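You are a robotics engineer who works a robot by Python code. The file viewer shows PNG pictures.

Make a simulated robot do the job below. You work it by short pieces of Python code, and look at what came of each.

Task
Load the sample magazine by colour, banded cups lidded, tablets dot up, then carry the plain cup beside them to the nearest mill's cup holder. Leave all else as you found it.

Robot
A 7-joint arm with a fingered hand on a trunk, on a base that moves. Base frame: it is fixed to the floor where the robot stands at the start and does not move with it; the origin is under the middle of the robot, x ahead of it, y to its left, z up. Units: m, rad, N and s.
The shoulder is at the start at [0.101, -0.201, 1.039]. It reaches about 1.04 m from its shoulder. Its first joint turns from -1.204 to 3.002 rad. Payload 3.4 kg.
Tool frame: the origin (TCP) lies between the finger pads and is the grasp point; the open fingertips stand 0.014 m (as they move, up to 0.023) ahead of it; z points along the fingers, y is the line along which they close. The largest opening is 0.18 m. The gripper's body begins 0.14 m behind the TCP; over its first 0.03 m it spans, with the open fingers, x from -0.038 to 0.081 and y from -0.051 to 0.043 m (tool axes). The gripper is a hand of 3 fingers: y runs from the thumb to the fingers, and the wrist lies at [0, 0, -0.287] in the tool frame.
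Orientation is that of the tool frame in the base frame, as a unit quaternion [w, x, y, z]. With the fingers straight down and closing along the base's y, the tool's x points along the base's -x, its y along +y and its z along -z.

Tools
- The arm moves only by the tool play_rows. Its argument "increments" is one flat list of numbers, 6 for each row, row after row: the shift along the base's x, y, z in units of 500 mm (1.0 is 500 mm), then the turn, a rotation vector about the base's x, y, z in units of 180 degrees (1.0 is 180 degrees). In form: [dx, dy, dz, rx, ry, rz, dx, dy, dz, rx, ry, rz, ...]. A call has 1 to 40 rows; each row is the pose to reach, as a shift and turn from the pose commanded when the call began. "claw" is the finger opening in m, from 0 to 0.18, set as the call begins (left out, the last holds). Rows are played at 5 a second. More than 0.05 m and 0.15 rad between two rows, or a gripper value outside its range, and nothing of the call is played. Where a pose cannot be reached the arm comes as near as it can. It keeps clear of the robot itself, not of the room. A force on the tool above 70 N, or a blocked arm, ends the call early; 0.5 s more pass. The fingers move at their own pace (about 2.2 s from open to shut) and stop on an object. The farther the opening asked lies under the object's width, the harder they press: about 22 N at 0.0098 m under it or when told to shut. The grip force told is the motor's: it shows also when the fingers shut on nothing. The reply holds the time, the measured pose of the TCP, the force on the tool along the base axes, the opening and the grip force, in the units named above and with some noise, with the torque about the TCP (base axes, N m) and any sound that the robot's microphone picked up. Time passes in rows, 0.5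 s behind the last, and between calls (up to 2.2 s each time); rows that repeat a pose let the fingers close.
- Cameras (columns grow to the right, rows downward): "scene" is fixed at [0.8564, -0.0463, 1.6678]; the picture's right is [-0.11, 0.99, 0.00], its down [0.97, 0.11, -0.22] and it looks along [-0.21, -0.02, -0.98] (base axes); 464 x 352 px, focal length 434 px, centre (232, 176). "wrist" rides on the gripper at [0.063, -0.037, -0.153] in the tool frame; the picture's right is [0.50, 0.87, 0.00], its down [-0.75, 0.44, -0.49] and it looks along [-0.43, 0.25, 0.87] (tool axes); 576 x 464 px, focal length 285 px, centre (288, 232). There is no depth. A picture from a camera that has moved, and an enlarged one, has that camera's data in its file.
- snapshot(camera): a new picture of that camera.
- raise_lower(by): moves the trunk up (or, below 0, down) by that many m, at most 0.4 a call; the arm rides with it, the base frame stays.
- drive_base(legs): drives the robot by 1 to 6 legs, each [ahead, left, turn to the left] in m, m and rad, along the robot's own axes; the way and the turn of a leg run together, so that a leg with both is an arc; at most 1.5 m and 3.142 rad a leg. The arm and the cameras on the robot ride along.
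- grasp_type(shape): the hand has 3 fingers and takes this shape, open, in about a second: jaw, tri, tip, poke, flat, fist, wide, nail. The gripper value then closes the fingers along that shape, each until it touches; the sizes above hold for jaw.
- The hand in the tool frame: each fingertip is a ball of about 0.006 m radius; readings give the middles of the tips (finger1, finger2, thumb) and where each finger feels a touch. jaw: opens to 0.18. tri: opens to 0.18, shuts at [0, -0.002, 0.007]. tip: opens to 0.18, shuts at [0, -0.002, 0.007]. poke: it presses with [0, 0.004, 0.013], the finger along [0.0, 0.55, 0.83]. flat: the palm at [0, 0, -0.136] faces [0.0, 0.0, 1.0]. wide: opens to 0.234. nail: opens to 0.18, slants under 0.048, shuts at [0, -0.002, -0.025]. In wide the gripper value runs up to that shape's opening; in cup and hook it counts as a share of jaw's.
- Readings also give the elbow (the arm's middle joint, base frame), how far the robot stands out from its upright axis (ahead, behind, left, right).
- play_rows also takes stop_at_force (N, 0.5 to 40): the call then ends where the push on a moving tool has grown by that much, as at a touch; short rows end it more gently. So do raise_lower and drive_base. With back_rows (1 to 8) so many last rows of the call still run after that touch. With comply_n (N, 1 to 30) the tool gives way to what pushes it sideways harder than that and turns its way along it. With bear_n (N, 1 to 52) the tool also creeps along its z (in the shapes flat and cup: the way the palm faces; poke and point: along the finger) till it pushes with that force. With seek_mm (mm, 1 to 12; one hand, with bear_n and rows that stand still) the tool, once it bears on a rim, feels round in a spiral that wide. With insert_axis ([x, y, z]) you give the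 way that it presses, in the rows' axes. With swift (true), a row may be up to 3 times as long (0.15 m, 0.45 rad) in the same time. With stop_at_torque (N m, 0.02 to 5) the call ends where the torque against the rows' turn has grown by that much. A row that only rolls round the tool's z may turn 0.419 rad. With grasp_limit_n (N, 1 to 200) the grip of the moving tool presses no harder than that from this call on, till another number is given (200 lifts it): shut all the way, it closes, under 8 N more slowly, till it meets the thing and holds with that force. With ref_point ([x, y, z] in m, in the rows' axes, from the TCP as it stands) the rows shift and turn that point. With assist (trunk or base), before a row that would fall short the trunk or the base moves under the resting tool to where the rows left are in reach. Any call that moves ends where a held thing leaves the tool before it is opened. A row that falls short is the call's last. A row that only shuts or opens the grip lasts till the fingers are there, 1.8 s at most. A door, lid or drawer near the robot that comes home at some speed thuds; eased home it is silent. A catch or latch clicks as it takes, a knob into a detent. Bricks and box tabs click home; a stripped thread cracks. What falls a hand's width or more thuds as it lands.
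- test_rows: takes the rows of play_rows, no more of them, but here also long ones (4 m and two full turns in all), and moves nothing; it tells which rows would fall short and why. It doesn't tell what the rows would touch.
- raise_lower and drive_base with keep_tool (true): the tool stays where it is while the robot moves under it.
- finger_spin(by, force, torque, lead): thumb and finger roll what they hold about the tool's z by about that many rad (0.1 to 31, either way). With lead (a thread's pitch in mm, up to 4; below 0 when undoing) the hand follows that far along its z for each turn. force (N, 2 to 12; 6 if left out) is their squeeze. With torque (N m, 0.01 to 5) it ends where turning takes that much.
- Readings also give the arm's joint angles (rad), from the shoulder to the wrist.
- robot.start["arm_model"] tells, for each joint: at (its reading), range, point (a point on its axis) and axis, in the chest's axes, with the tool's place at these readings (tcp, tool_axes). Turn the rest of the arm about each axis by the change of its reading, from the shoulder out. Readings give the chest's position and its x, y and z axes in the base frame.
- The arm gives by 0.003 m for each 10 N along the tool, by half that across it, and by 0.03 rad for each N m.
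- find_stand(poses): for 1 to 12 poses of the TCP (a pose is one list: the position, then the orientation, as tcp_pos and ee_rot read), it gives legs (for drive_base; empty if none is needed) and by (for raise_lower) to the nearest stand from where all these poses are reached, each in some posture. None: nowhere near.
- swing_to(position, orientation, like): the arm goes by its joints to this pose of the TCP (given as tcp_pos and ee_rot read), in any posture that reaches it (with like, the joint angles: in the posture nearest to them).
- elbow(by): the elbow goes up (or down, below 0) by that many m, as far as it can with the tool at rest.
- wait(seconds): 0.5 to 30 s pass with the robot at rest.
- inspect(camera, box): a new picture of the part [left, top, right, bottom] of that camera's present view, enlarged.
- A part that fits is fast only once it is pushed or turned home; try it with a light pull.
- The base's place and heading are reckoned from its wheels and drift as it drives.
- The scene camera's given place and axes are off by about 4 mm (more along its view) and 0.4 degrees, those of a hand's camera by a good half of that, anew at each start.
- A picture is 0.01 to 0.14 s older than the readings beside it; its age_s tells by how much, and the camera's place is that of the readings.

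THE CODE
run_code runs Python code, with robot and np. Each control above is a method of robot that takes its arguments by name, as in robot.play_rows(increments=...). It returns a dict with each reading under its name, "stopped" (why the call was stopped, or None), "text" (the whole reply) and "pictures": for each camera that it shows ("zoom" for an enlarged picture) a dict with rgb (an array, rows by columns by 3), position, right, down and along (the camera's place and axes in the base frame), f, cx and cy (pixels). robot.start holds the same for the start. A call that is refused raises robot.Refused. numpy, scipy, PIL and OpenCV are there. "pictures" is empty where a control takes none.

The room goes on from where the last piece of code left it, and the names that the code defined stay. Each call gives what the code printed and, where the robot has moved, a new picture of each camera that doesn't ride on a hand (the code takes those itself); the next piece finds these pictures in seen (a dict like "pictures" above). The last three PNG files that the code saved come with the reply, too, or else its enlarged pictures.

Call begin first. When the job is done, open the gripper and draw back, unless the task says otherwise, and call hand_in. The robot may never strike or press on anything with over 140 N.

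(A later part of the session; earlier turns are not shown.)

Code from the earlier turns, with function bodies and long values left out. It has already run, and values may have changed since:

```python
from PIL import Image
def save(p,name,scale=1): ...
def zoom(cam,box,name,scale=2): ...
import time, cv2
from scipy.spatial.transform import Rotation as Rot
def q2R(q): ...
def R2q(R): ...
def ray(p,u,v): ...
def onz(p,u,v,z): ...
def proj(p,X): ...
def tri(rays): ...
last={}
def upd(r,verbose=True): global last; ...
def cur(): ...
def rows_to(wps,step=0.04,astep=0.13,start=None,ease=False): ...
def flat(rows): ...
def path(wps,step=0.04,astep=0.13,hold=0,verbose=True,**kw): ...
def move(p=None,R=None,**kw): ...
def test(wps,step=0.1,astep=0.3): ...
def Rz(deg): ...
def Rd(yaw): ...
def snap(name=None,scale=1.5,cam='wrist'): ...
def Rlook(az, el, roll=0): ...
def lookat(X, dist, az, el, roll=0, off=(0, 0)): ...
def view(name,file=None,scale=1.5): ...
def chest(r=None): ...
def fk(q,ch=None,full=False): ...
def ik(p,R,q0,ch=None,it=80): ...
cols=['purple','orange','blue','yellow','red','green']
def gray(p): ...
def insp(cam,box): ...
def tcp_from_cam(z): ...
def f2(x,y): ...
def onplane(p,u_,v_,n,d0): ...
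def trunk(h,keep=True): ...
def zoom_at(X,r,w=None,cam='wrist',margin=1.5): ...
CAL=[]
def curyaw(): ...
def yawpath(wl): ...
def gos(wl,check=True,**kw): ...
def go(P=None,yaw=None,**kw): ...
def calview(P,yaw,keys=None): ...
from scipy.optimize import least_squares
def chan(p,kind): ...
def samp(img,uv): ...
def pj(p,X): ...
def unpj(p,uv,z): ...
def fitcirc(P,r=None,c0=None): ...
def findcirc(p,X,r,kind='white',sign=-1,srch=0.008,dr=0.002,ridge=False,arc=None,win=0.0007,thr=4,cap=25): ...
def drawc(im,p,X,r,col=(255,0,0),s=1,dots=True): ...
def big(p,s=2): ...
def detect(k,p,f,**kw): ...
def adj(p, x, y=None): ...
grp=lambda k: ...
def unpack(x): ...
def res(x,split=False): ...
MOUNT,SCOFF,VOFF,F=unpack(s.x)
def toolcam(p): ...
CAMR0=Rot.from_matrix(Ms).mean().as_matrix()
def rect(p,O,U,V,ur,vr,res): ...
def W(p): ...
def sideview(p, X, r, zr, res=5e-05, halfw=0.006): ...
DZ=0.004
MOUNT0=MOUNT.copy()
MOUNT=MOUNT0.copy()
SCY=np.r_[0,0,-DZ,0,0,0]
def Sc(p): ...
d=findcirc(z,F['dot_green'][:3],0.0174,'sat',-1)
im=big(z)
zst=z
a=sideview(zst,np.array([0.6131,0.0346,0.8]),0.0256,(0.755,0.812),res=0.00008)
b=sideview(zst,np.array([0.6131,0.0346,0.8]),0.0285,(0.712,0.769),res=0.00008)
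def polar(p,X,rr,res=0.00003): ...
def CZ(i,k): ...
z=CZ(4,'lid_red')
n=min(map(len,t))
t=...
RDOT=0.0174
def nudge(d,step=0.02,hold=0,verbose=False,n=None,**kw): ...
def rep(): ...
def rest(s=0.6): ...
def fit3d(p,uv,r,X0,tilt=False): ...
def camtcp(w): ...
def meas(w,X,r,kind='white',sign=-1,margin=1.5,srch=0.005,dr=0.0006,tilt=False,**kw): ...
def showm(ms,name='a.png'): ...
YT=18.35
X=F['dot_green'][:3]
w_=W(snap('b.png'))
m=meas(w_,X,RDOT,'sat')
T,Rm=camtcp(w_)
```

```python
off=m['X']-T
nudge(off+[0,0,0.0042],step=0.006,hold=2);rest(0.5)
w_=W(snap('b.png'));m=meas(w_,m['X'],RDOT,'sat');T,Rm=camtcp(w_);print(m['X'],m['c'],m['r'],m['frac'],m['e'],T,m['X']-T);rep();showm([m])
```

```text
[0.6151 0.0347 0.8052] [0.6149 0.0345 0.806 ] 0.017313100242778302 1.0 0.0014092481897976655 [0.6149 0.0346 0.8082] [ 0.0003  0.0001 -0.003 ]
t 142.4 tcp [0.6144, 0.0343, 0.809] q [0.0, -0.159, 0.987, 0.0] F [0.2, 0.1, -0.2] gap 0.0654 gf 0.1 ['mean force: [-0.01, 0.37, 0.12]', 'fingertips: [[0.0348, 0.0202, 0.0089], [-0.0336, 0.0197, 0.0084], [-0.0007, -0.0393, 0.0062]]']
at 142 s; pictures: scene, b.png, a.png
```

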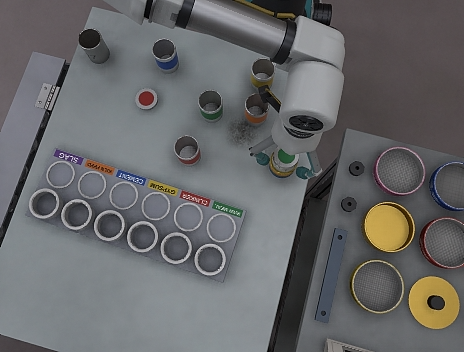

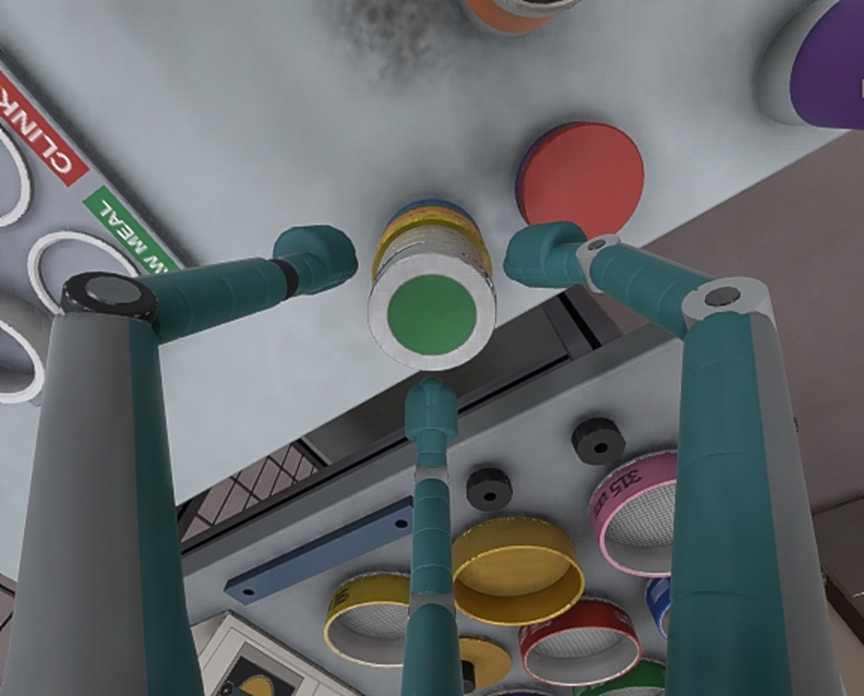

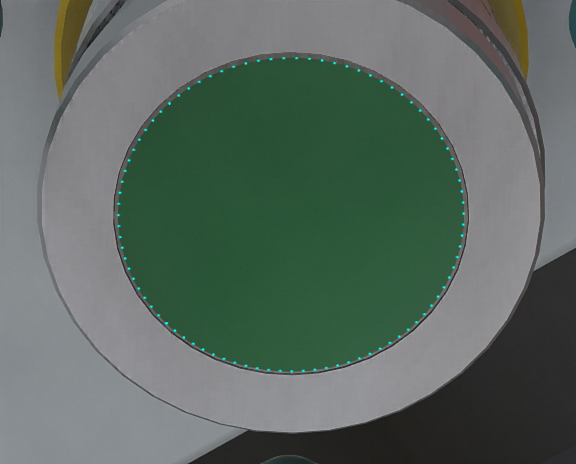

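```python
nudge([0,0,0.001],hold=1)
nudge([0,0,0],hold=8,claw=0.035,grasp_limit_n=7,verbose=True)
w_=W(snap());m=meas(w_,m['X'],RDOT,'sat',tilt=True);T,Rm=camtcp(w_);print(m['X'],m['tilt'],m['X']-T)
nudge([0,0,0.02],step=0.004,hold=1,verbose=True)
w_=W(snap('b.png'));T,Rm=camtcp(w_);m=meas(w_,T-[0,0,0.004],RDOT,'sat',tilt=True,margin=2.6);print(m['X'],m['tilt'],m['X']-T);save(m['z'],'a.png',1.5)
```

```text
t 145.3 tcp [0.615, 0.033, 0.8104] q [0.001, -0.159, 0.987, 0.0] F [-0.6, -0.7, -0.3] gap 0.0494 gf 7.3 ['mean force: [0.08, -0.04, 0.14]', 'fingertips: [[0.0251, 0.0141, 0.0066], [-0.0256, 0.0145, 0.0062], [0.0, -0.0307, 0.0073]]', 'touch: [[0.0222, 0.0111, 0.0072], [-0.0228, 0.0128, 0.0072], [0.0006, -0.0262, 0.007]]']
[0.6158 0.0338 0.8062] [0.0004 0.0009] [ 0.0005 -0.0006 -0.0037]
t 146.8 tcp [0.6144, 0.0341, 0.8311] q [0.0, -0.159, 0.987, 0.0] F [0.6, 0.4, -1.2] gap 0.0494 gf 6.9 ['fingertips: [[0.0265, 0.0143, 0.0067], [-0.0256, 0.0145, 0.0062], [0.0, -0.0307, 0.0073]]', 'touch: [[0.0222, 0.0115, 0.0079], [-0.0221, 0.0134, 0.0073], [-0.0007, -0.0266, 0.0071]]']
[0.6148 0.0337 0.827 ] [-0.      0.0001] [ 0.0002 -0.0006 -0.0038]
at 147 s; pictures: scene, b.png, a.png
```

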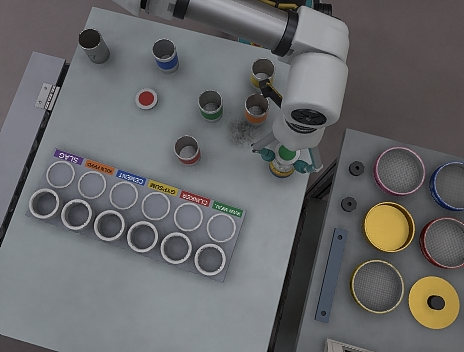

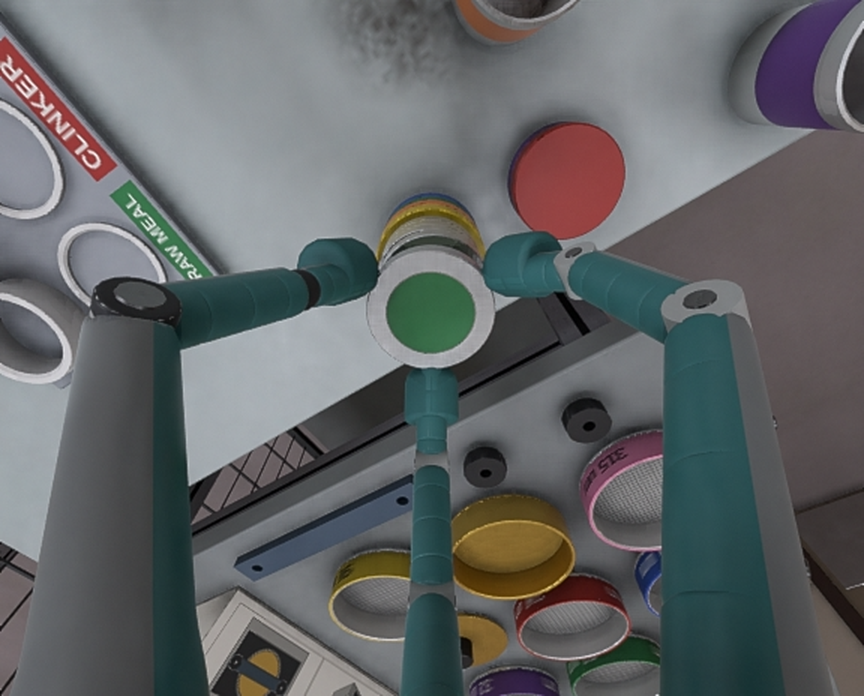

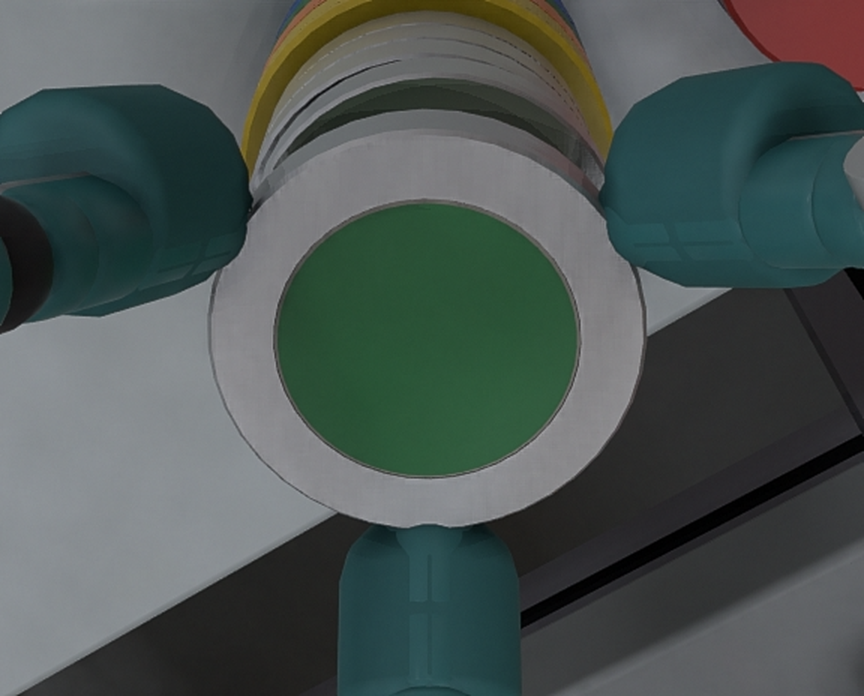

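```python
def localize(w,keys,verbose=True,minfrac=0.3,nmax=4):
    obs=[]
    for k in keys:
        f=F[k];z=zoom_at(f,f[3],w,margin=1.25)
        if z is None: continue
        z=W(z);d=findcirc(z,f[:3],f[3],'white',-1,srch=0.004,dr=0.0003)
        if d and d['frac']>minfrac and abs(d['r']-f[3])<0.0006: obs.append((k,z,d))
        if len(obs)>=nmax: break
    def rs(y,split=False):
        out=[]
        for k,z,d in obs:
            p=adj(z,np.zeros(6),y);P=unpj(p,d['uv'],F[k][2]);out.append((np.linalg.norm(P[:,:2]-F[k][:2],axis=1)-F[k][3])/0.0002)
        if split: return out
        return np.concatenate(out+[y/np.r_[[0.002]*3,[0.002]*3]])
    s=least_squares(rs,np.zeros(6),loss='soft_l1',x_scale=0.001)
    if verbose: print('loc',s.x*1000,[(k,round(d['frac'],2),round(float(np.sqrt((o**2).mean())*0.2),2)) for (k,z,d),o in zip(obs,rs(s.x,True))])
    return s.x,obs
def near(c,kinds=('ring','well')):
    i=cols.index(c);ks=[(abs(j-i)+(0.5 if kk=='well' else 0),kk+'_'+cols[j]) for j in range(6) for kk in kinds]
    return [k for _,k in sorted(ks)]
def tab_off(c,show=True,top=0.004):
    w_=W(snap('b.png' if show else None));T,Rm=camtcp(w_)
    y,obs=localize(w_,near(c))
    m=meas(w_,T-[0,0,top],RDOT,'sat',margin=2.4)
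    p=adj(m['z'],np.zeros(6),y);X,e=fit3d(p,m['uv'],RDOT,m['X'])
    off=F['ring_'+c][:3]-X
    print('tablet',X,'in tool',m['X']-T,'off mm',off*1000,'frac',m['frac'])
    if show:
        im=big(p,1.5);drawc(im,p,X,RDOT,(0,255,255),1.5);drawc(im,p,F['ring_'+c],0.0308,s=1.5);Image.fromarray(im).save('a.png')
    return off
X=F['ring_green'][:3]
gos([([0.63,0.02,0.845],YT),(X+[0,0,0.07],YT),(X+[0,0,0.028],YT)],step=0.025,verbose=False);rest(1);rep()
off=tab_off('green')
```

```text
t 149.9 tcp [0.7181, -0.0448, 0.8201] q [-0.002, -0.158, 0.987, 0.002] F [0.4, -0.2, -0.5] gap 0.035 gf 0.0 ['mean force: [-0.15, -0.17, 0.11]', 'fingertips: [[0.0202, 0.0119, 0.0067], [-0.0199, 0.0123, 0.007], [0.0003, -0.0249, 0.0071]]']
loc [-0.2616 -0.7971 -0.6476 -0.1781  0.1367 -1.3362] [('ring_green', np.float64(0.52), 0.09), ('well_green', np.float64(0.44), 0.08), ('ring_red', np.float64(1.0), 0.06), ('well_red', np.float64(0.97), 0.06)]
Traceback (most recent call last):
  File "code37", line 34, in <module>
    off=tab_off('green')
  File "code37", line 26, in tab_off
    p=adj(m['z'],np.zeros(6),y);X,e=fit3d(p,m['uv'],RDOT,m['X'])
          ~^^^^^
TypeError: 'NoneType' object is not subscriptable
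at 150 s; pictures: scene, b.png
```

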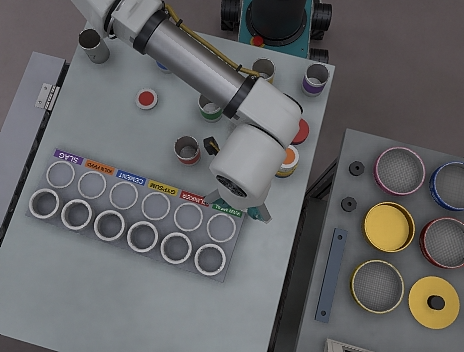

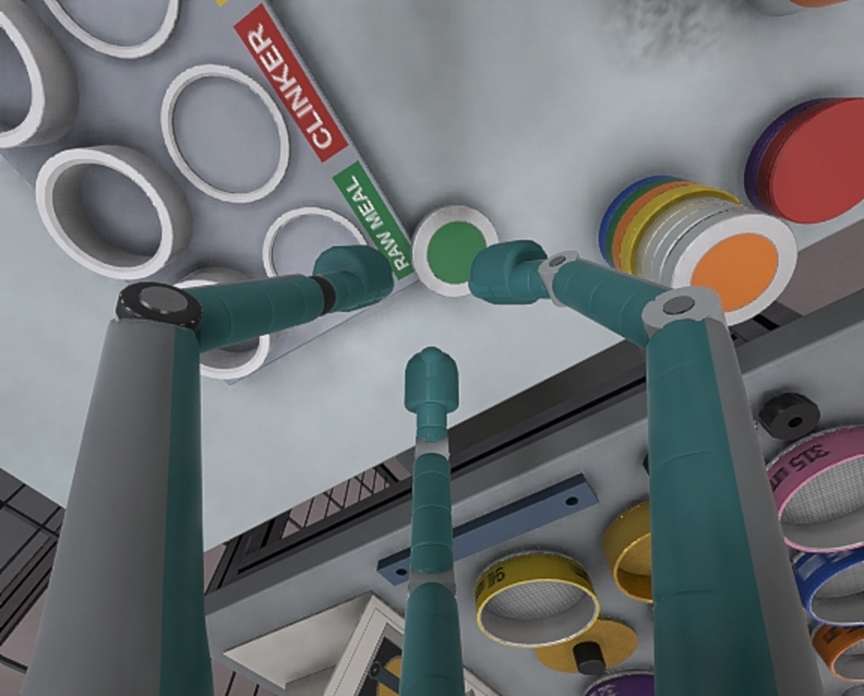

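```python
nudge([0,0,0],hold=5,claw=0.1)
w_=W(snap('b.png'));X=onz(w_,455/1.5,250/1.5,0.729);print(X)
m=meas(w_,X,RDOT,'sat',margin=2.6,tilt=True);print(m['X'],m['tilt'],m['c'],m['r']);save(m['z'],'a.png',1.5)
GT=m['c'].copy()
m2=meas(w_,[0.615,0.035,0.798],RDOT,'sat',margin=2.6,tilt=True);print(m2 and (m2['X'],m2['frac']))
y,obs=localize(w_,near('green'))
```

```text
[ 0.7066 -0.0334  0.729 ]
[ 0.706  -0.0324  0.7345] [-0.2573  0.0501] [ 0.7071 -0.031   0.729 ] 0.017252102547965595
(array([0.6176, 0.0303, 0.8061]), np.float64(0.35833333333333334))
loc [-0.1032 -0.8606 -0.6332  0.0694  0.6541 -1.1686] [('ring_green', np.float64(0.74), 0.07), ('well_green', np.float64(0.65), 0.05), ('ring_red', np.float64(1.0), 0.06), ('well_red', np.float64(0.72), 0.05)]
at 152 s; pictures: scene, b.png, a.png
```

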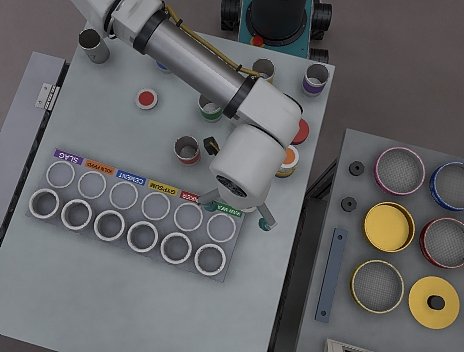

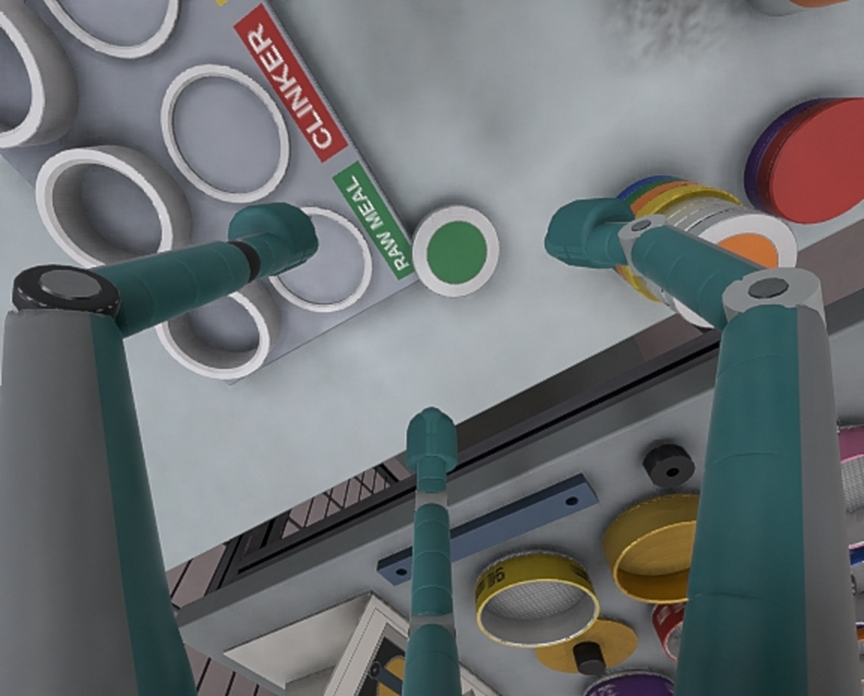

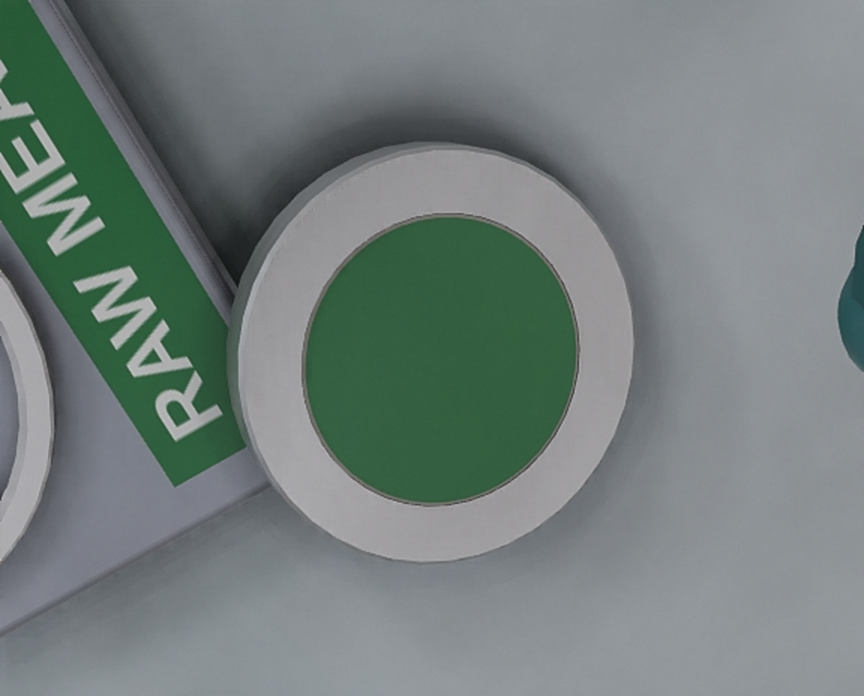

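```python
GTX,GTn=m['X'].copy(),np.r_[m['tilt'],1]/np.linalg.norm(np.r_[m['tilt'],1])
def tool_meas(X=None,r=RDOT,kind='sat',top=0.004,save_=None,**kw):
    w_=W(snap());T,Rm=camtcp(w_)
    m=meas(w_,T+Rm@[0,0,top] if X is None else X,r,kind,**kw)
    if m is None: print('not found');return None
    m['T']=T;m['off']=m['X']-T;m['tool']=Rm.T@m['off'];m['w']=w_
    if save_: save(m['z'],save_,1.5)
    return m
X=np.array([0.4956,-0.2881,0.7293])
gos([([0.70,-0.1,0.87],YT),([0.56,-0.29,0.87],-42),(X+[0,0,0.12],-42),(X+[0,0,0.035],-42)],claw=0.066,verbose=False);rest(1);rep()
m=tool_meas(X);print(m['X'],m['off'])
nudge(m['off']+[0,0,0.012],step=0.006,hold=2)
m=tool_meas(m['X']);print(m['X'],m['off'])
nudge(np.r_[m['off'][:2],0],hold=1)
nudge([0,0,-0.012],step=0.001,stop_at_force=4,verbose=True);rest(0.5);rep()
m=tool_meas(m['X'],save_='a.png',margin=2.8);print(m['X'],m['off'],m['tool'])
```

```text
t 156.8 tcp [0.4942, -0.2886, 0.7652] q [-0.001, 0.357, 0.934, 0.001] F [0.5, 0.0, 0.2] gap 0.0659 gf 0.0 ['mean force: [0.02, 0.04, 0.15]', 'fingertips: [[0.0341, 0.02, 0.0076], [-0.0336, 0.0198, 0.0071], [-0.0003, -0.0391, 0.0066]]']
[ 0.4954 -0.2865  0.7269] [ 0.0004  0.0006 -0.0362]
[ 0.4963 -0.2877  0.7285] [ 0.0007 -0.0012 -0.0118]
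t 161.4 tcp [0.4956, -0.288, 0.7349] q [0.0, 0.357, 0.934, 0.0] F [-1.3, 0.2, 2.2] gap 0.0657 gf 0.1 ['fingertips: [[0.0341, 0.02, 0.0076], [-0.0342, 0.0189, 0.0067], [0.0008, -0.04, 0.0073]]', 'touch: [-, [-0.0347, 0.0197, 0.0142], -]', "stopped in row 10: the force on the tool changed by as much as was asked; the commanded pose now lies on the row's line, as far along as the tool got"]
t 161.9 tcp [0.4954, -0.2882, 0.7347] q [-0.001, 0.357, 0.934, 0.0] F [-1.0, 0.6, 1.1] gap 0.0663 gf 0.1 ['mean force: [-0.25, 0.27, 1.85]', 'fingertips: [[0.0341, 0.02, 0.0076], [-0.0345, 0.0196, 0.0076], [0.0008, -0.04, 0.0073]]', 'touch: [-, [-0.0351, 0.0199, 0.0139], -]']
[ 0.4951 -0.2874  0.7279] [ 0.     -0.0003 -0.0057] [-0.0002 -0.0002  0.0057]
at 162 s; pictures: scene, a.png
```

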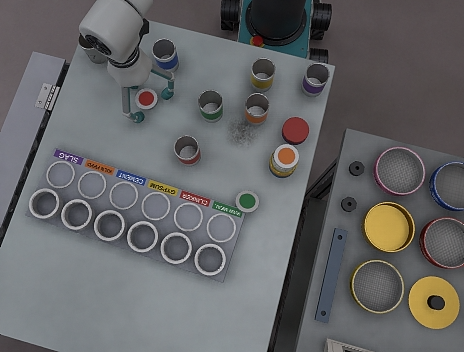

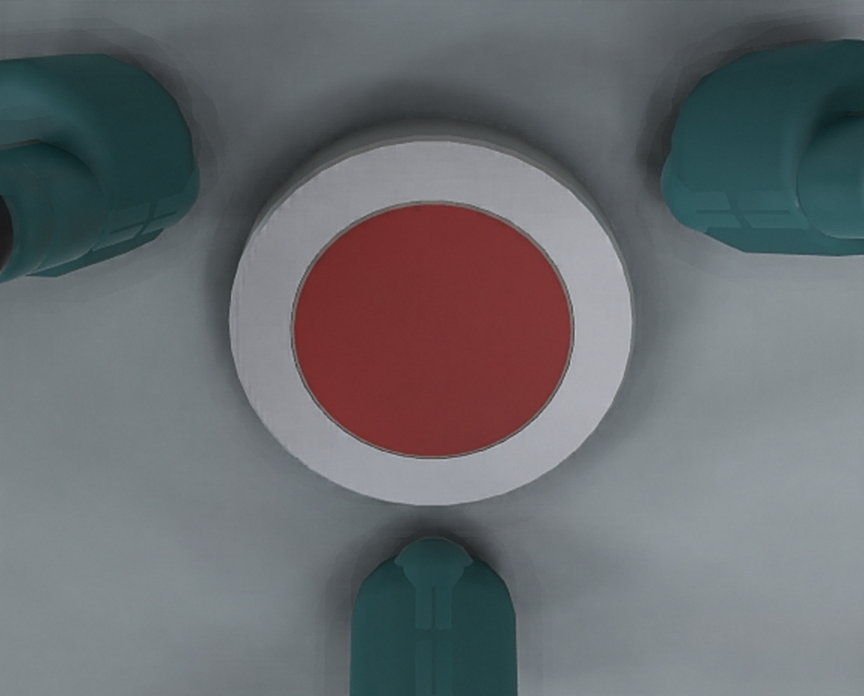

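```python
def tt(tag='',top=0.005):
    m=tool_meas(top=top,tilt=True,srch=0.003)
    tl=[l for l in last['text'].split('\n') if l.startswith('touch')]
    print(tag,last['t'],'tool mm',m['tool']*1000,'tilt',m['tilt'],'gap',last['finger_gap'],'gf',last['gripper_force'],tl,last['stopped'])
    return m
nudge([0,0,0],hold=8,claw=0.035,grasp_limit_n=7,verbose=True);tt('closed')
nudge([0,0,0.005],step=0.002);tt('lifted')
for i in range(3):
    rest(2);tt('rest')
```

```text
t 164.4 tcp [0.4955, -0.2882, 0.7346] q [-0.002, 0.358, 0.934, 0.001] F [0.8, -0.2, 1.6] gap 0.0469 gf 7.2 ['mean force: [0.35, -0.04, 1.64]', 'fingertips: [[0.0264, 0.0142, 0.0072], [-0.0255, 0.0147, 0.0072], [-0.0009, -0.0291, 0.0075]]', 'touch: [[0.0238, 0.0122, 0.0085], [-0.0232, 0.0131, 0.0077], [-0.0002, -0.0249, 0.0083]]']
closed 164.4 tool mm [-0.0999  0.3344  5.2947] tilt [0.003 0.002] gap 0.0469 gf 7.2 ['touch: [[0.0238, 0.0122, 0.0085], [-0.0232, 0.0131, 0.0077], [-0.0002, -0.0249, 0.0083]]'] None
lifted 165.4 tool mm [0.0148 0.4369 5.4367] tilt [0.0035 0.0078] gap 0.047 gf 7.4 ['touch: [[0.0236, 0.0134, 0.0068], [-0.0232, 0.0129, 0.0059], [-0.0003, -0.0243, 0.0072]]'] None
rest 167.4 tool mm [-0.2376  0.0751  5.3686] tilt [0.0035 0.0003] gap 0.0472 gf 6.9 ['touch: [[0.0219, 0.0133, 0.0071], [-0.0232, 0.013, 0.0072], [0.0001, -0.0254, 0.0075]]'] None
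rest 169.4 tool mm [-0.2337  0.0656  5.3474] tilt [0.0047 0.0004] gap 0.0472 gf 7.0 ['touch: [[0.022, 0.013, 0.0066], [-0.0228, 0.0125, 0.0061], [-0.0003, -0.0243, 0.0075]]'] None
rest 171.4 tool mm [-0.1881  0.0982  5.3928] tilt [0.0032 0.0006] gap 0.0472 gf 6.9 ['touch: [[0.0225, 0.0126, 0.0071], [-0.023, 0.0132, 0.0067], [-0.0004, -0.0257, 0.0065]]'] None
at 171 s; pictures: scene, 395_zoom.png, 398_zoom.png, 401_zoom.png
```

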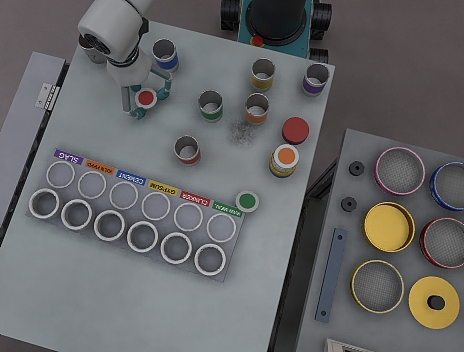

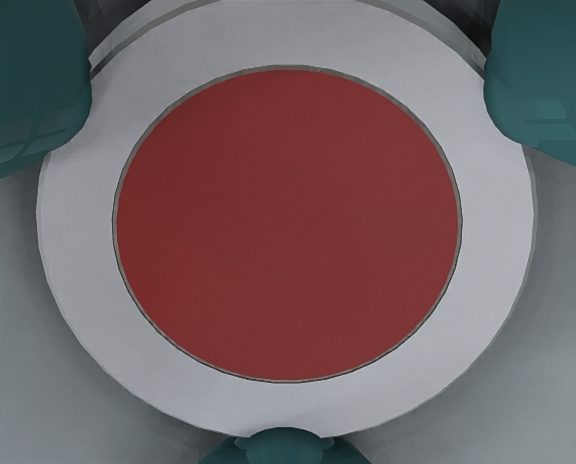

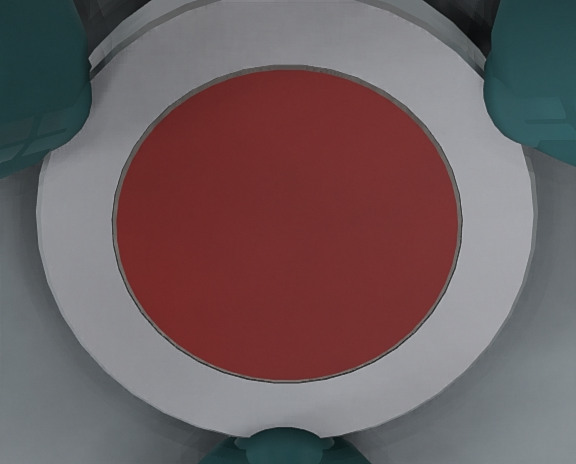

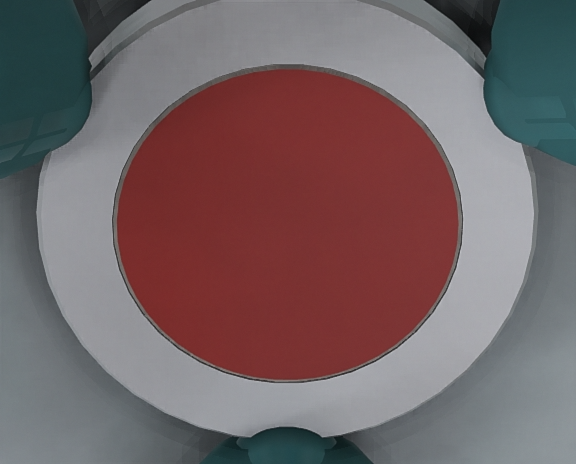

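```python
d=np.array([0.06,-0.06,0])
nudge(d,step=0.008);tt('slow')
nudge(-d,step=0.008);tt('slow')
nudge(d,step=0.025);tt('fast')
nudge(-d,step=0.025);tt('fast')
nudge(d,step=0.025);m=tt('fast');save(m['z'],'a.png',1);rep()
```

```text
slow 174.0 tool mm [-0.1692  0.0903  5.3259] tilt [0.0078 0.0086] gap 0.0472 gf 7.2 ['touch: [[0.0221, 0.0126, 0.0073], [-0.0229, 0.0129, 0.0075], [0.0, -0.0243, 0.0071]]'] None
slow 176.7 tool mm [-0.1915  0.0788  5.387 ] tilt [0.005  0.0074] gap 0.0467 gf 6.8 ['touch: [[0.0217, 0.0125, 0.007], [-0.0231, 0.0141, 0.0067], [0.0004, -0.0246, 0.0067]]'] None
fast 178.0 tool mm [-0.3323 -0.3331  5.5569] tilt [-0.0016 -0.0123] gap 0.0458 gf 7.1 ['touch: [[0.022, 0.0135, 0.0066], [-0.023, 0.0131, 0.0069], [-0.0002, -0.0252, 0.0084]]'] None
fast 179.3 tool mm [-0.3093 -0.3328  5.6256] tilt [-0.0064 -0.0065] gap 0.0458 gf 6.9 ['touch: [[0.0214, 0.0121, 0.0068], [-0.0237, 0.0127, 0.0067], [0.0005, -0.0247, 0.0076]]'] None
fast 180.6 tool mm [-0.1451 -0.3037  5.7289] tilt [-0.0065 -0.0052] gap 0.0458 gf 7.3 ['touch: [[0.0218, 0.0121, 0.007], [-0.0226, 0.0129, 0.0075], [0.0003, -0.0247, 0.0086]]'] None
t 180.6 tcp [0.5566, -0.3466, 0.7389] q [-0.002, 0.357, 0.934, -0.003] F [-0.4, -0.3, -1.7] gap 0.0458 gf 7.3 ['fingertips: [[0.0253, 0.0151, 0.0071], [-0.026, 0.0144, 0.0072], [-0.0005, -0.0295, 0.0073]]', 'touch: [[0.0218, 0.0121, 0.007], [-0.0226, 0.0129, 0.0075], [0.0003, -0.0247, 0.0086]]']
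at 181 s; pictures: scene, a.png
```

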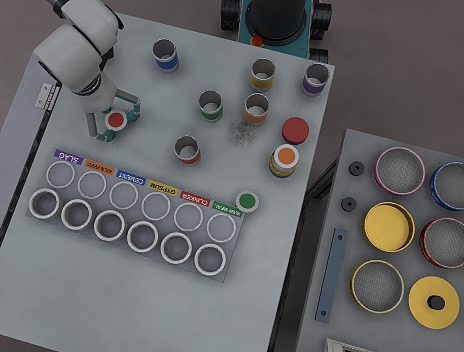

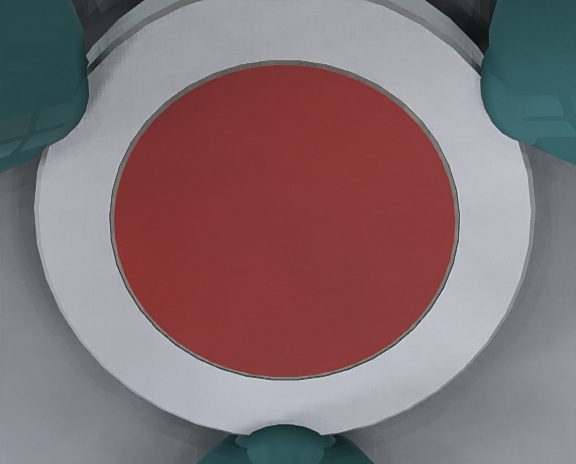

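```python
def regrip(lim,claw=0.035):
    nudge([0,0,-0.01],step=0.001,stop_at_force=3)
    nudge([0,0,0],hold=3,claw=0.062)
    nudge([0,0,-0.004],step=0.0005,stop_at_force=3)
    rep()
    nudge([0,0,0],hold=8,claw=claw,grasp_limit_n=lim);tt('closed');rep()
    nudge([0,0,0.006],step=0.002);tt('lifted')
regrip(14)
for i in range(2):
    nudge(-d,step=0.025);tt('fast')
    nudge(d,step=0.025);m=tt('fast')
save(m['z'],'a.png',1);rep()
```

```text
t 186.2 tcp [0.5554, -0.3469, 0.7338] q [-0.001, 0.358, 0.934, -0.002] F [-0.8, -0.2, 2.0] gap 0.0612 gf 0.0 ['fingertips: [[0.0313, 0.0196, 0.0083], [-0.0327, 0.0187, 0.0071], [0.0007, -0.0367, 0.0069]]', 'touch: [[0.032, 0.0199, 0.0145], -, -]', "stopped in row 6: the force on the tool changed by as much as was asked; the commanded pose now lies on the row's line, as far along as the tool got"]
closed 188.8 tool mm [-0.9066  0.3975  5.1732] tilt [0.011  0.0057] gap 0.0476 gf 14.7 ['touch: [[0.02, 0.0135, 0.0066], [-0.0226, 0.0133, 0.0076], [-0.0004, -0.0238, 0.0066]]'] None
t 188.8 tcp [0.5556, -0.347, 0.7334] q [0.0, 0.358, 0.934, -0.003] F [0.5, 0.0, 1.0] gap 0.0476 gf 14.7 ['mean force: [0.13, -0.09, 0.69]', 'fingertips: [[0.025, 0.0148, 0.0072], [-0.0267, 0.0152, 0.0074], [0.0002, -0.028, 0.0058]]', 'touch: [[0.02, 0.0135, 0.0066], [-0.0226, 0.0133, 0.0076], [-0.0004, -0.0238, 0.0066]]']
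lifted 189.9 tool mm [-1.1401  0.358   5.2886] tilt [0.0139 0.0063] gap 0.0476 gf 13.5 ['touch: [[0.0208, 0.0141, 0.0075], [-0.0244, 0.0126, 0.0074], [0.0005, -0.0245, 0.0057]]'] None
fast 191.3 tool mm [-1.0407  0.3381  5.3206] tilt [0.0128 0.0106] gap 0.0476 gf 13.8 ['touch: [[0.0213, 0.0128, 0.0066], [-0.0243, 0.0127, 0.0067], [0.0004, -0.0243, 0.0073]]'] None
fast 192.6 tool mm [-1.0635  0.2793  5.3167] tilt [0.0127 0.0057] gap 0.0476 gf 13.8 ['touch: [[0.0211, 0.0129, 0.0066], [-0.0237, 0.013, 0.0074], [0.0, -0.0253, 0.0063]]'] None
fast 193.9 tool mm [-1.1064  0.2202  5.3313] tilt [0.0125 0.0093] gap 0.0477 gf 13.8 ['touch: [[0.0207, 0.0136, 0.0066], [-0.024, 0.0129, 0.0074], [0.0004, -0.025, 0.0056]]'] None
fast 195.3 tool mm [-0.8627  0.1472  5.2085] tilt [0.008  0.0106] gap 0.0477 gf 13.9 ['touch: [[0.021, 0.0134, 0.0077], [-0.0235, 0.0132, 0.0063], [-0.0005, -0.025, 0.0058]]'] None
t 195.3 tcp [0.5558, -0.3455, 0.7416] q [-0.001, 0.358, 0.934, -0.003] F [-0.6, 0.4, -0.8] gap 0.0477 gf 13.9 ['fingertips: [[0.025, 0.0149, 0.0071], [-0.0266, 0.0155, 0.0067], [0.0002, -0.028, 0.0058]]', 'touch: [[0.021, 0.0134, 0.0077], [-0.0235, 0.0132, 0.0063], [-0.0005, -0.025, 0.0058]]']
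at 195 s; pictures: scene, a.png
```

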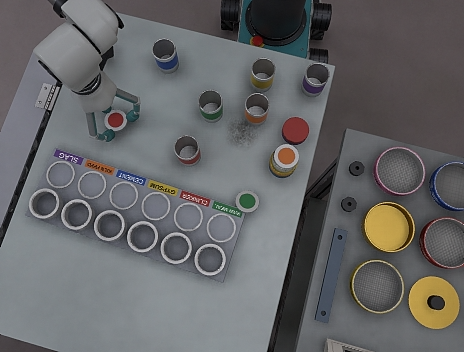

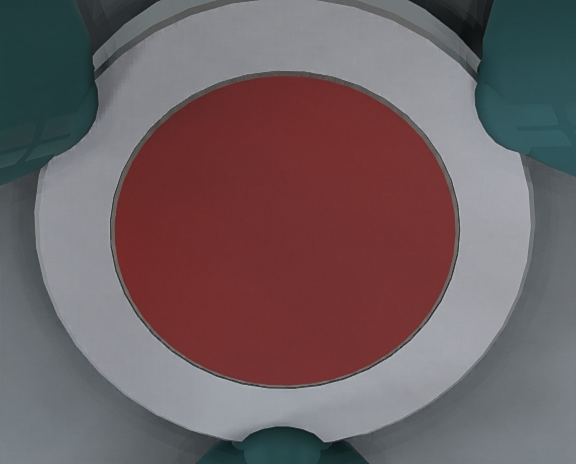

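```python
def carry(wl,step=0.01,astep=0.06,**kw):
    wps=yawpath(wl)
    t=test(wps,step=0.06,astep=0.2)
    if not t.startswith('every row'): raise Exception(t)
    # smooth rows, split into calls of at most 40 rows
    p0,R0=cur();rows=rows_to(wps,step,astep)
    base=np.zeros(6)
    for i in range(0,len(rows),38):
        ch=rows[i:i+38];Rb=Rot.from_rotvec(base[3:]*np.pi)
        out=[np.r_[r[:3]-base[:3],(Rot.from_rotvec(r[3:]*np.pi)*Rb.inv()).as_rotvec()/np.pi] for r in ch]
        r=robot.play_rows(increments=flat(out),**kw);upd(r,False)
        if r['stopped']: rep();raise Exception(r['stopped'])
        base=ch[-1]
    return r
carry([([0.556,-0.346,0.745],-42),(None,YT)]);tt('turned')
X=F['ring_red'][:3]
carry([([0.60,-0.33,0.762],YT),([0.70,-0.29,0.762],YT)]);tt('half')
carry([(X+[-0.01,0,0.028],YT),(X+[0,0,0.028],YT)]);rest(0.6);tt('there')
off=tab_off('red',top=0.005)
```

```text
turned 199.6 tool mm [-0.7685  0.0846  5.0876] tilt [-0.0015 -0.0032] gap 0.048 gf 14.3 ['touch: [[0.0214, 0.0133, 0.0074], [-0.0235, 0.0139, 0.0069], [-0.0001, -0.0257, 0.0065]]'] None
half 203.5 tool mm [-0.5854  0.3179  5.5151] tilt [-0.0026 -0.0014] gap 0.0477 gf 13.8 ['touch: [[0.0225, 0.0128, 0.0074], [-0.0226, 0.0125, 0.0079], [0.0, -0.0251, 0.0057]]'] None
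there 208.0 tool mm [-0.6604  0.4709  5.5299] tilt [-0.0119 -0.0027] gap 0.0483 gf 14.5 ['touch: [[0.0214, 0.013, 0.0068], [-0.0235, 0.0129, 0.0076], [-0.0002, -0.0236, 0.0063]]'] None
loc [-0.6154  0.9563 -0.1979 -0.7484 -0.5063  2.5385] [('ring_red', np.float64(0.39), 0.1), ('well_red', np.float64(0.72), 0.25), ('ring_green', np.float64(0.72), 0.06), ('ring_yellow', np.float64(1.0), 0.07)]
tablet [ 0.7529 -0.151   0.756 ] in tool [ 0.0004  0.0006 -0.0052] off mm [  0.6927  -3.4721 -21.6735] frac 1.0
at 208 s; pictures: scene, b.png, a.png
```

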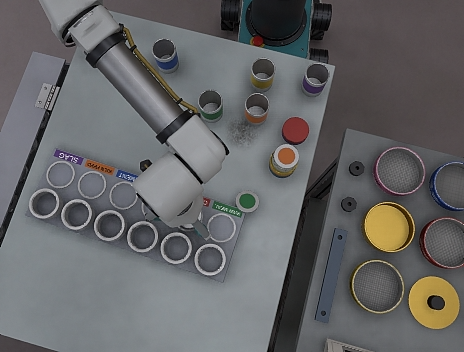

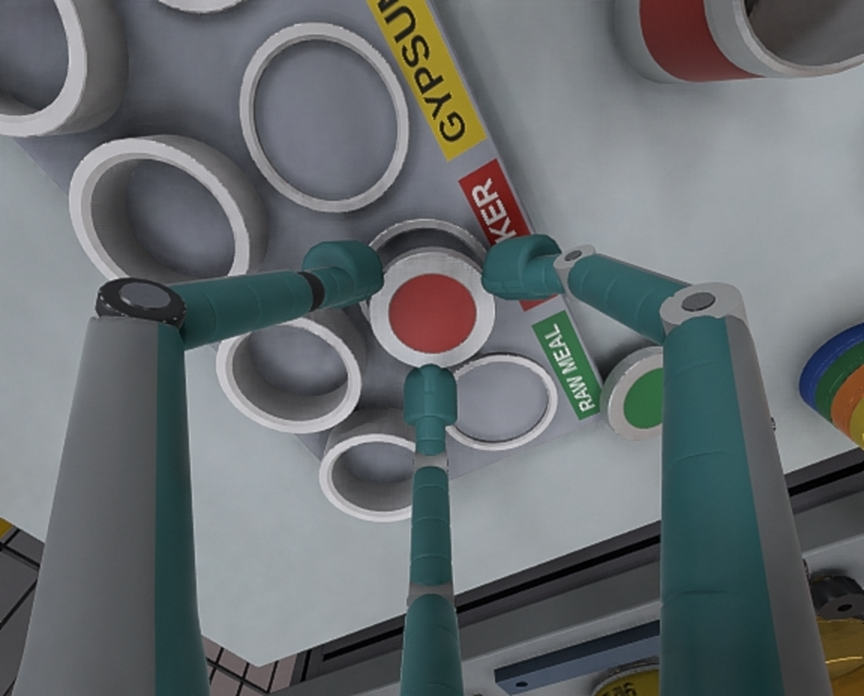

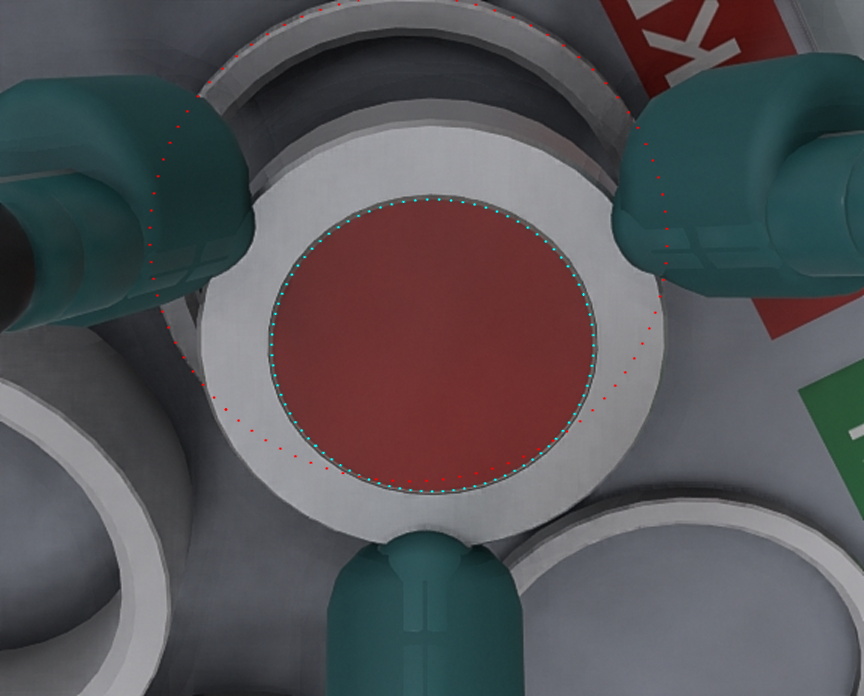

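```python
nudge(off+[0,0,0.0085+0.004],step=0.003,hold=2);rest(0.5)
off=tab_off('red',top=0.005,show=False)
if np.linalg.norm(off[:2])>0.0004:
    nudge(np.r_[off[:2],0],hold=2);rest(0.5)
    off=tab_off('red',top=0.005,show=False)
rep()
```

```text
loc [1.1991 0.1451 0.5299 1.1054 1.6367 1.5228] [('ring_red', np.float64(0.44), 0.1), ('well_red', np.float64(0.89), 0.05), ('ring_green', np.float64(0.85), 0.05), ('ring_yellow', np.float64(1.0), 0.06)]
tablet [ 0.7548 -0.155   0.7469] in tool [ 0.0004  0.0005 -0.0052] off mm [ -1.2268   0.4729 -12.5499] frac 1.0
loc [ 0.5467 -0.0204  0.1967  0.1531  2.321   0.652 ] [('ring_red', np.float64(0.5), 0.13), ('well_red', np.float64(0.88), 0.07), ('ring_green', np.float64(0.8), 0.05), ('ring_yellow', np.float64(1.0), 0.07)]
tablet [ 0.7537 -0.154   0.7472] in tool [ 0.0003  0.0006 -0.0052] off mm [ -0.0375  -0.4892 -12.8348] frac 1.0
t 210.9 tcp [0.7545, -0.1554, 0.7522] q [0.002, -0.161, 0.987, 0.001] F [0.5, -0.3, -1.1] gap 0.0483 gf 14.4 ['mean force: [0.24, -0.06, -0.89]', 'fingertips: [[0.0252, 0.0147, 0.0066], [-0.026, 0.0148, 0.0055], [0.0002, -0.028, 0.0058]]', 'touch: [[0.0212, 0.0135, 0.0071], [-0.0231, 0.0125, 0.007], [0.0002, -0.024, 0.0054]]']
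at 211 s; pictures: scene, 474_zoom.png, 475_zoom.png, 476_zoom.png
```

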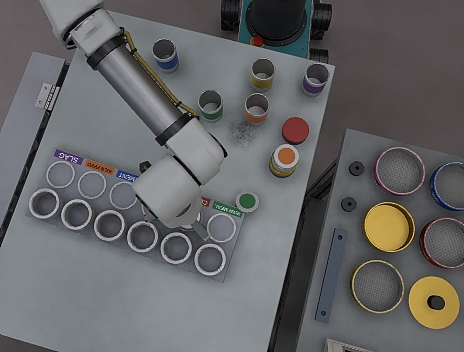

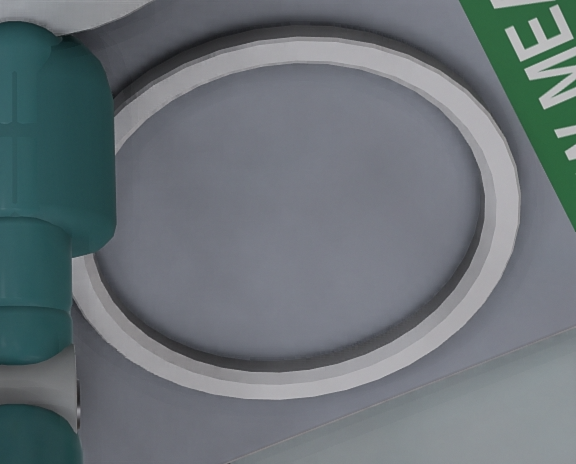

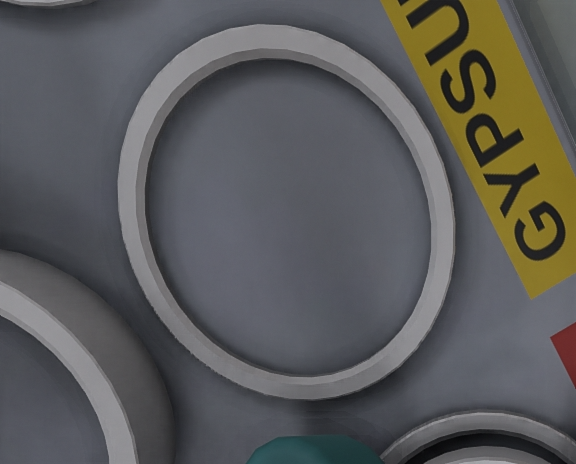

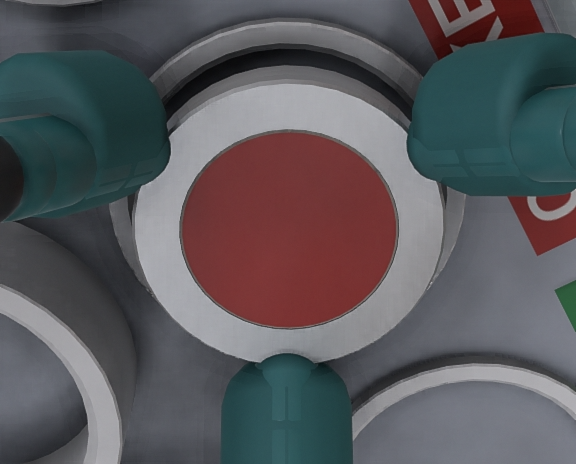

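```python
nudge([0,-0.0003,-0.008],step=0.0008,stop_at_force=2.5,verbose=True)
off=tab_off('red',top=0.005,show=False)
if np.linalg.norm(off[:2])<0.001:
    nudge([0,0,0],hold=4,claw=0.058,verbose=True)
    nudge([0,0,0.03],step=0.008,hold=1)
    def tab_check(c,name='a.png'):
        w_=W(snap());y,obs=localize(w_,near(c)[1:],verbose=False)
        m=meas(w_,F['ring_'+c][:3]+[0,0,0.005],RDOT,'sat',margin=2.4)
        p=adj(m['z'],np.zeros(6),y);X,e=fit3d(p,m['uv'],RDOT,m['X'],tilt=True)
        print(c,'tablet rel. seat mm',(X[:3]-F['ring_'+c][:3])*1000,'tilt',X[3:]);save(m['z'],name,1.3)
    tab_check('red')
```

```text
t 213.2 tcp [0.7537, -0.157, 0.748] q [0.002, -0.161, 0.987, 0.001] F [0.3, -1.1, -0.6] gap 0.0475 gf 14.1 ['fingertips: [[0.0252, 0.0147, 0.0066], [-0.0253, 0.0154, 0.0069], [0.0004, -0.0281, 0.0079]]', 'touch: [[0.0206, 0.0145, 0.0066], [-0.0227, 0.0128, 0.0072], [-0.0001, -0.0243, 0.0069]]', "stopped in row 9: the force on the tool changed by as much as was asked; the commanded pose now lies on the row's line, as far along as the tool got"]
loc [-0.5536  0.0306 -0.2753  0.3839  1.5011  0.3308] [('ring_red', np.float64(0.65), 0.09), ('well_red', np.float64(0.92), 0.06), ('ring_green', np.float64(0.82), 0.06), ('ring_yellow', np.float64(1.0), 0.06)]
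tablet [ 0.7536 -0.1544  0.7433] in tool [ 0.0005  0.0006 -0.0053] off mm [ 0.0265 -0.0325 -8.9279] frac 1.0
t 215.1 tcp [0.7538, -0.1569, 0.7476] q [0.002, -0.161, 0.987, 0.001] F [-0.1, -0.2, -0.5] gap 0.0586 gf 0.0 ['mean force: [0.25, -0.21, -0.03]', 'fingertips: [[0.0302, 0.0182, 0.0067], [-0.0308, 0.0176, 0.0071], [-0.0001, -0.035, 0.0068]]']
red tablet rel. seat mm [0.7547 0.0877 5.6987] tilt [-0.0001  0.0015]
at 216 s; pictures: scene, a.png
```

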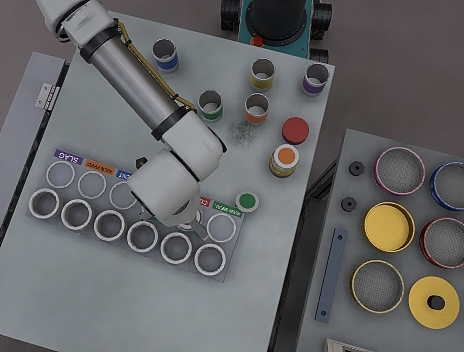

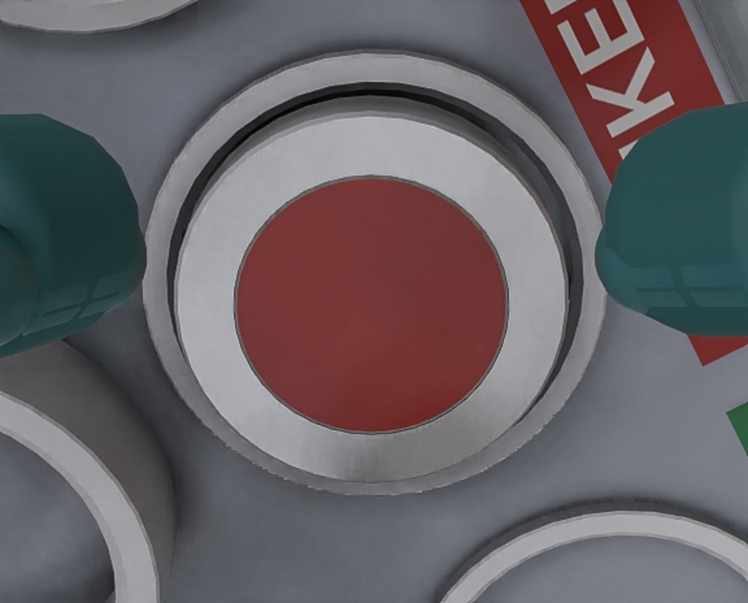

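```python
Rt=Rot.align_vectors([GTn],[[0,0,1.]])[0]*Rd(-41)
print(Rt.as_matrix()[:,2],GTn,GTX)
wps=[([0.75,-0.15,0.80],None),(GTX+GTn*0.07,Rt),(GTX+GTn*0.035,Rt)]
print(test(wps))
path(wps,step=0.02,astep=0.1,claw=0.062,verbose=False);rest(1);rep()
def tilt_meas(X,n):
    w_=W(snap('b.png'));T,Rm=camtcp(w_)
    z=W(zoom_at(X,RDOT,w_,margin=2.6))
    # rotate the world so that the disc is level
    A=Rot.align_vectors([[0,0,1.]],[n])[0].as_matrix()
    zz=dict(z);zz.update(position=A@z['position'],right=A@z['right'],down=A@z['down'],along=A@z['along'])
    d=findcirc(zz,A@X,RDOT,'sat',-1,srch=0.005,dr=0.0006)
    x,e=fit3d(zz,d['uv'],RDOT,d['c'],True);nn=A.T@np.r_[x[3:],1];nn/=np.linalg.norm(nn);Xw=A.T@x[:3]
    print('X',Xw,'n',nn,'tool',Rm.T@(Xw-T)*1000,'n tool',Rm.T@nn,d['frac']);save(z,'a.png',1.3)
    return Xw,nn,Xw-T
Xw,nn,off=tilt_meas(GTX,GTn)
```

```text
[ 0.2489 -0.0485 -0.9673] [-0.2489  0.0485  0.9673] [ 0.706  -0.0324  0.7345]
every row is in reach
fingertips at the last pose, as now bent (base frame): [[0.689, 0.002, 0.758], [0.733, -0.039, 0.771], [0.677, -0.058, 0.758]]
t 221.0 tcp [0.6979, -0.0314, 0.769] q [0.123, 0.346, 0.93, 0.02] F [-0.3, -0.4, -0.5] gap 0.0632 gf 0.1 ['mean force: [-0.18, -0.21, -0.07]', 'fingertips: [[0.0326, 0.0175, 0.0073], [-0.0315, 0.018, 0.0069], [-0.0001, -0.0369, 0.0072]]']
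X [ 0.7065 -0.0339  0.7334] n [-0.2563  0.0549  0.965 ] tool [-0.1283 -0.7069 35.429 ] n tool [ 0.0127 -0.0056 -0.9999] 1.0
at 221 s; pictures: scene, b.png, a.png
```

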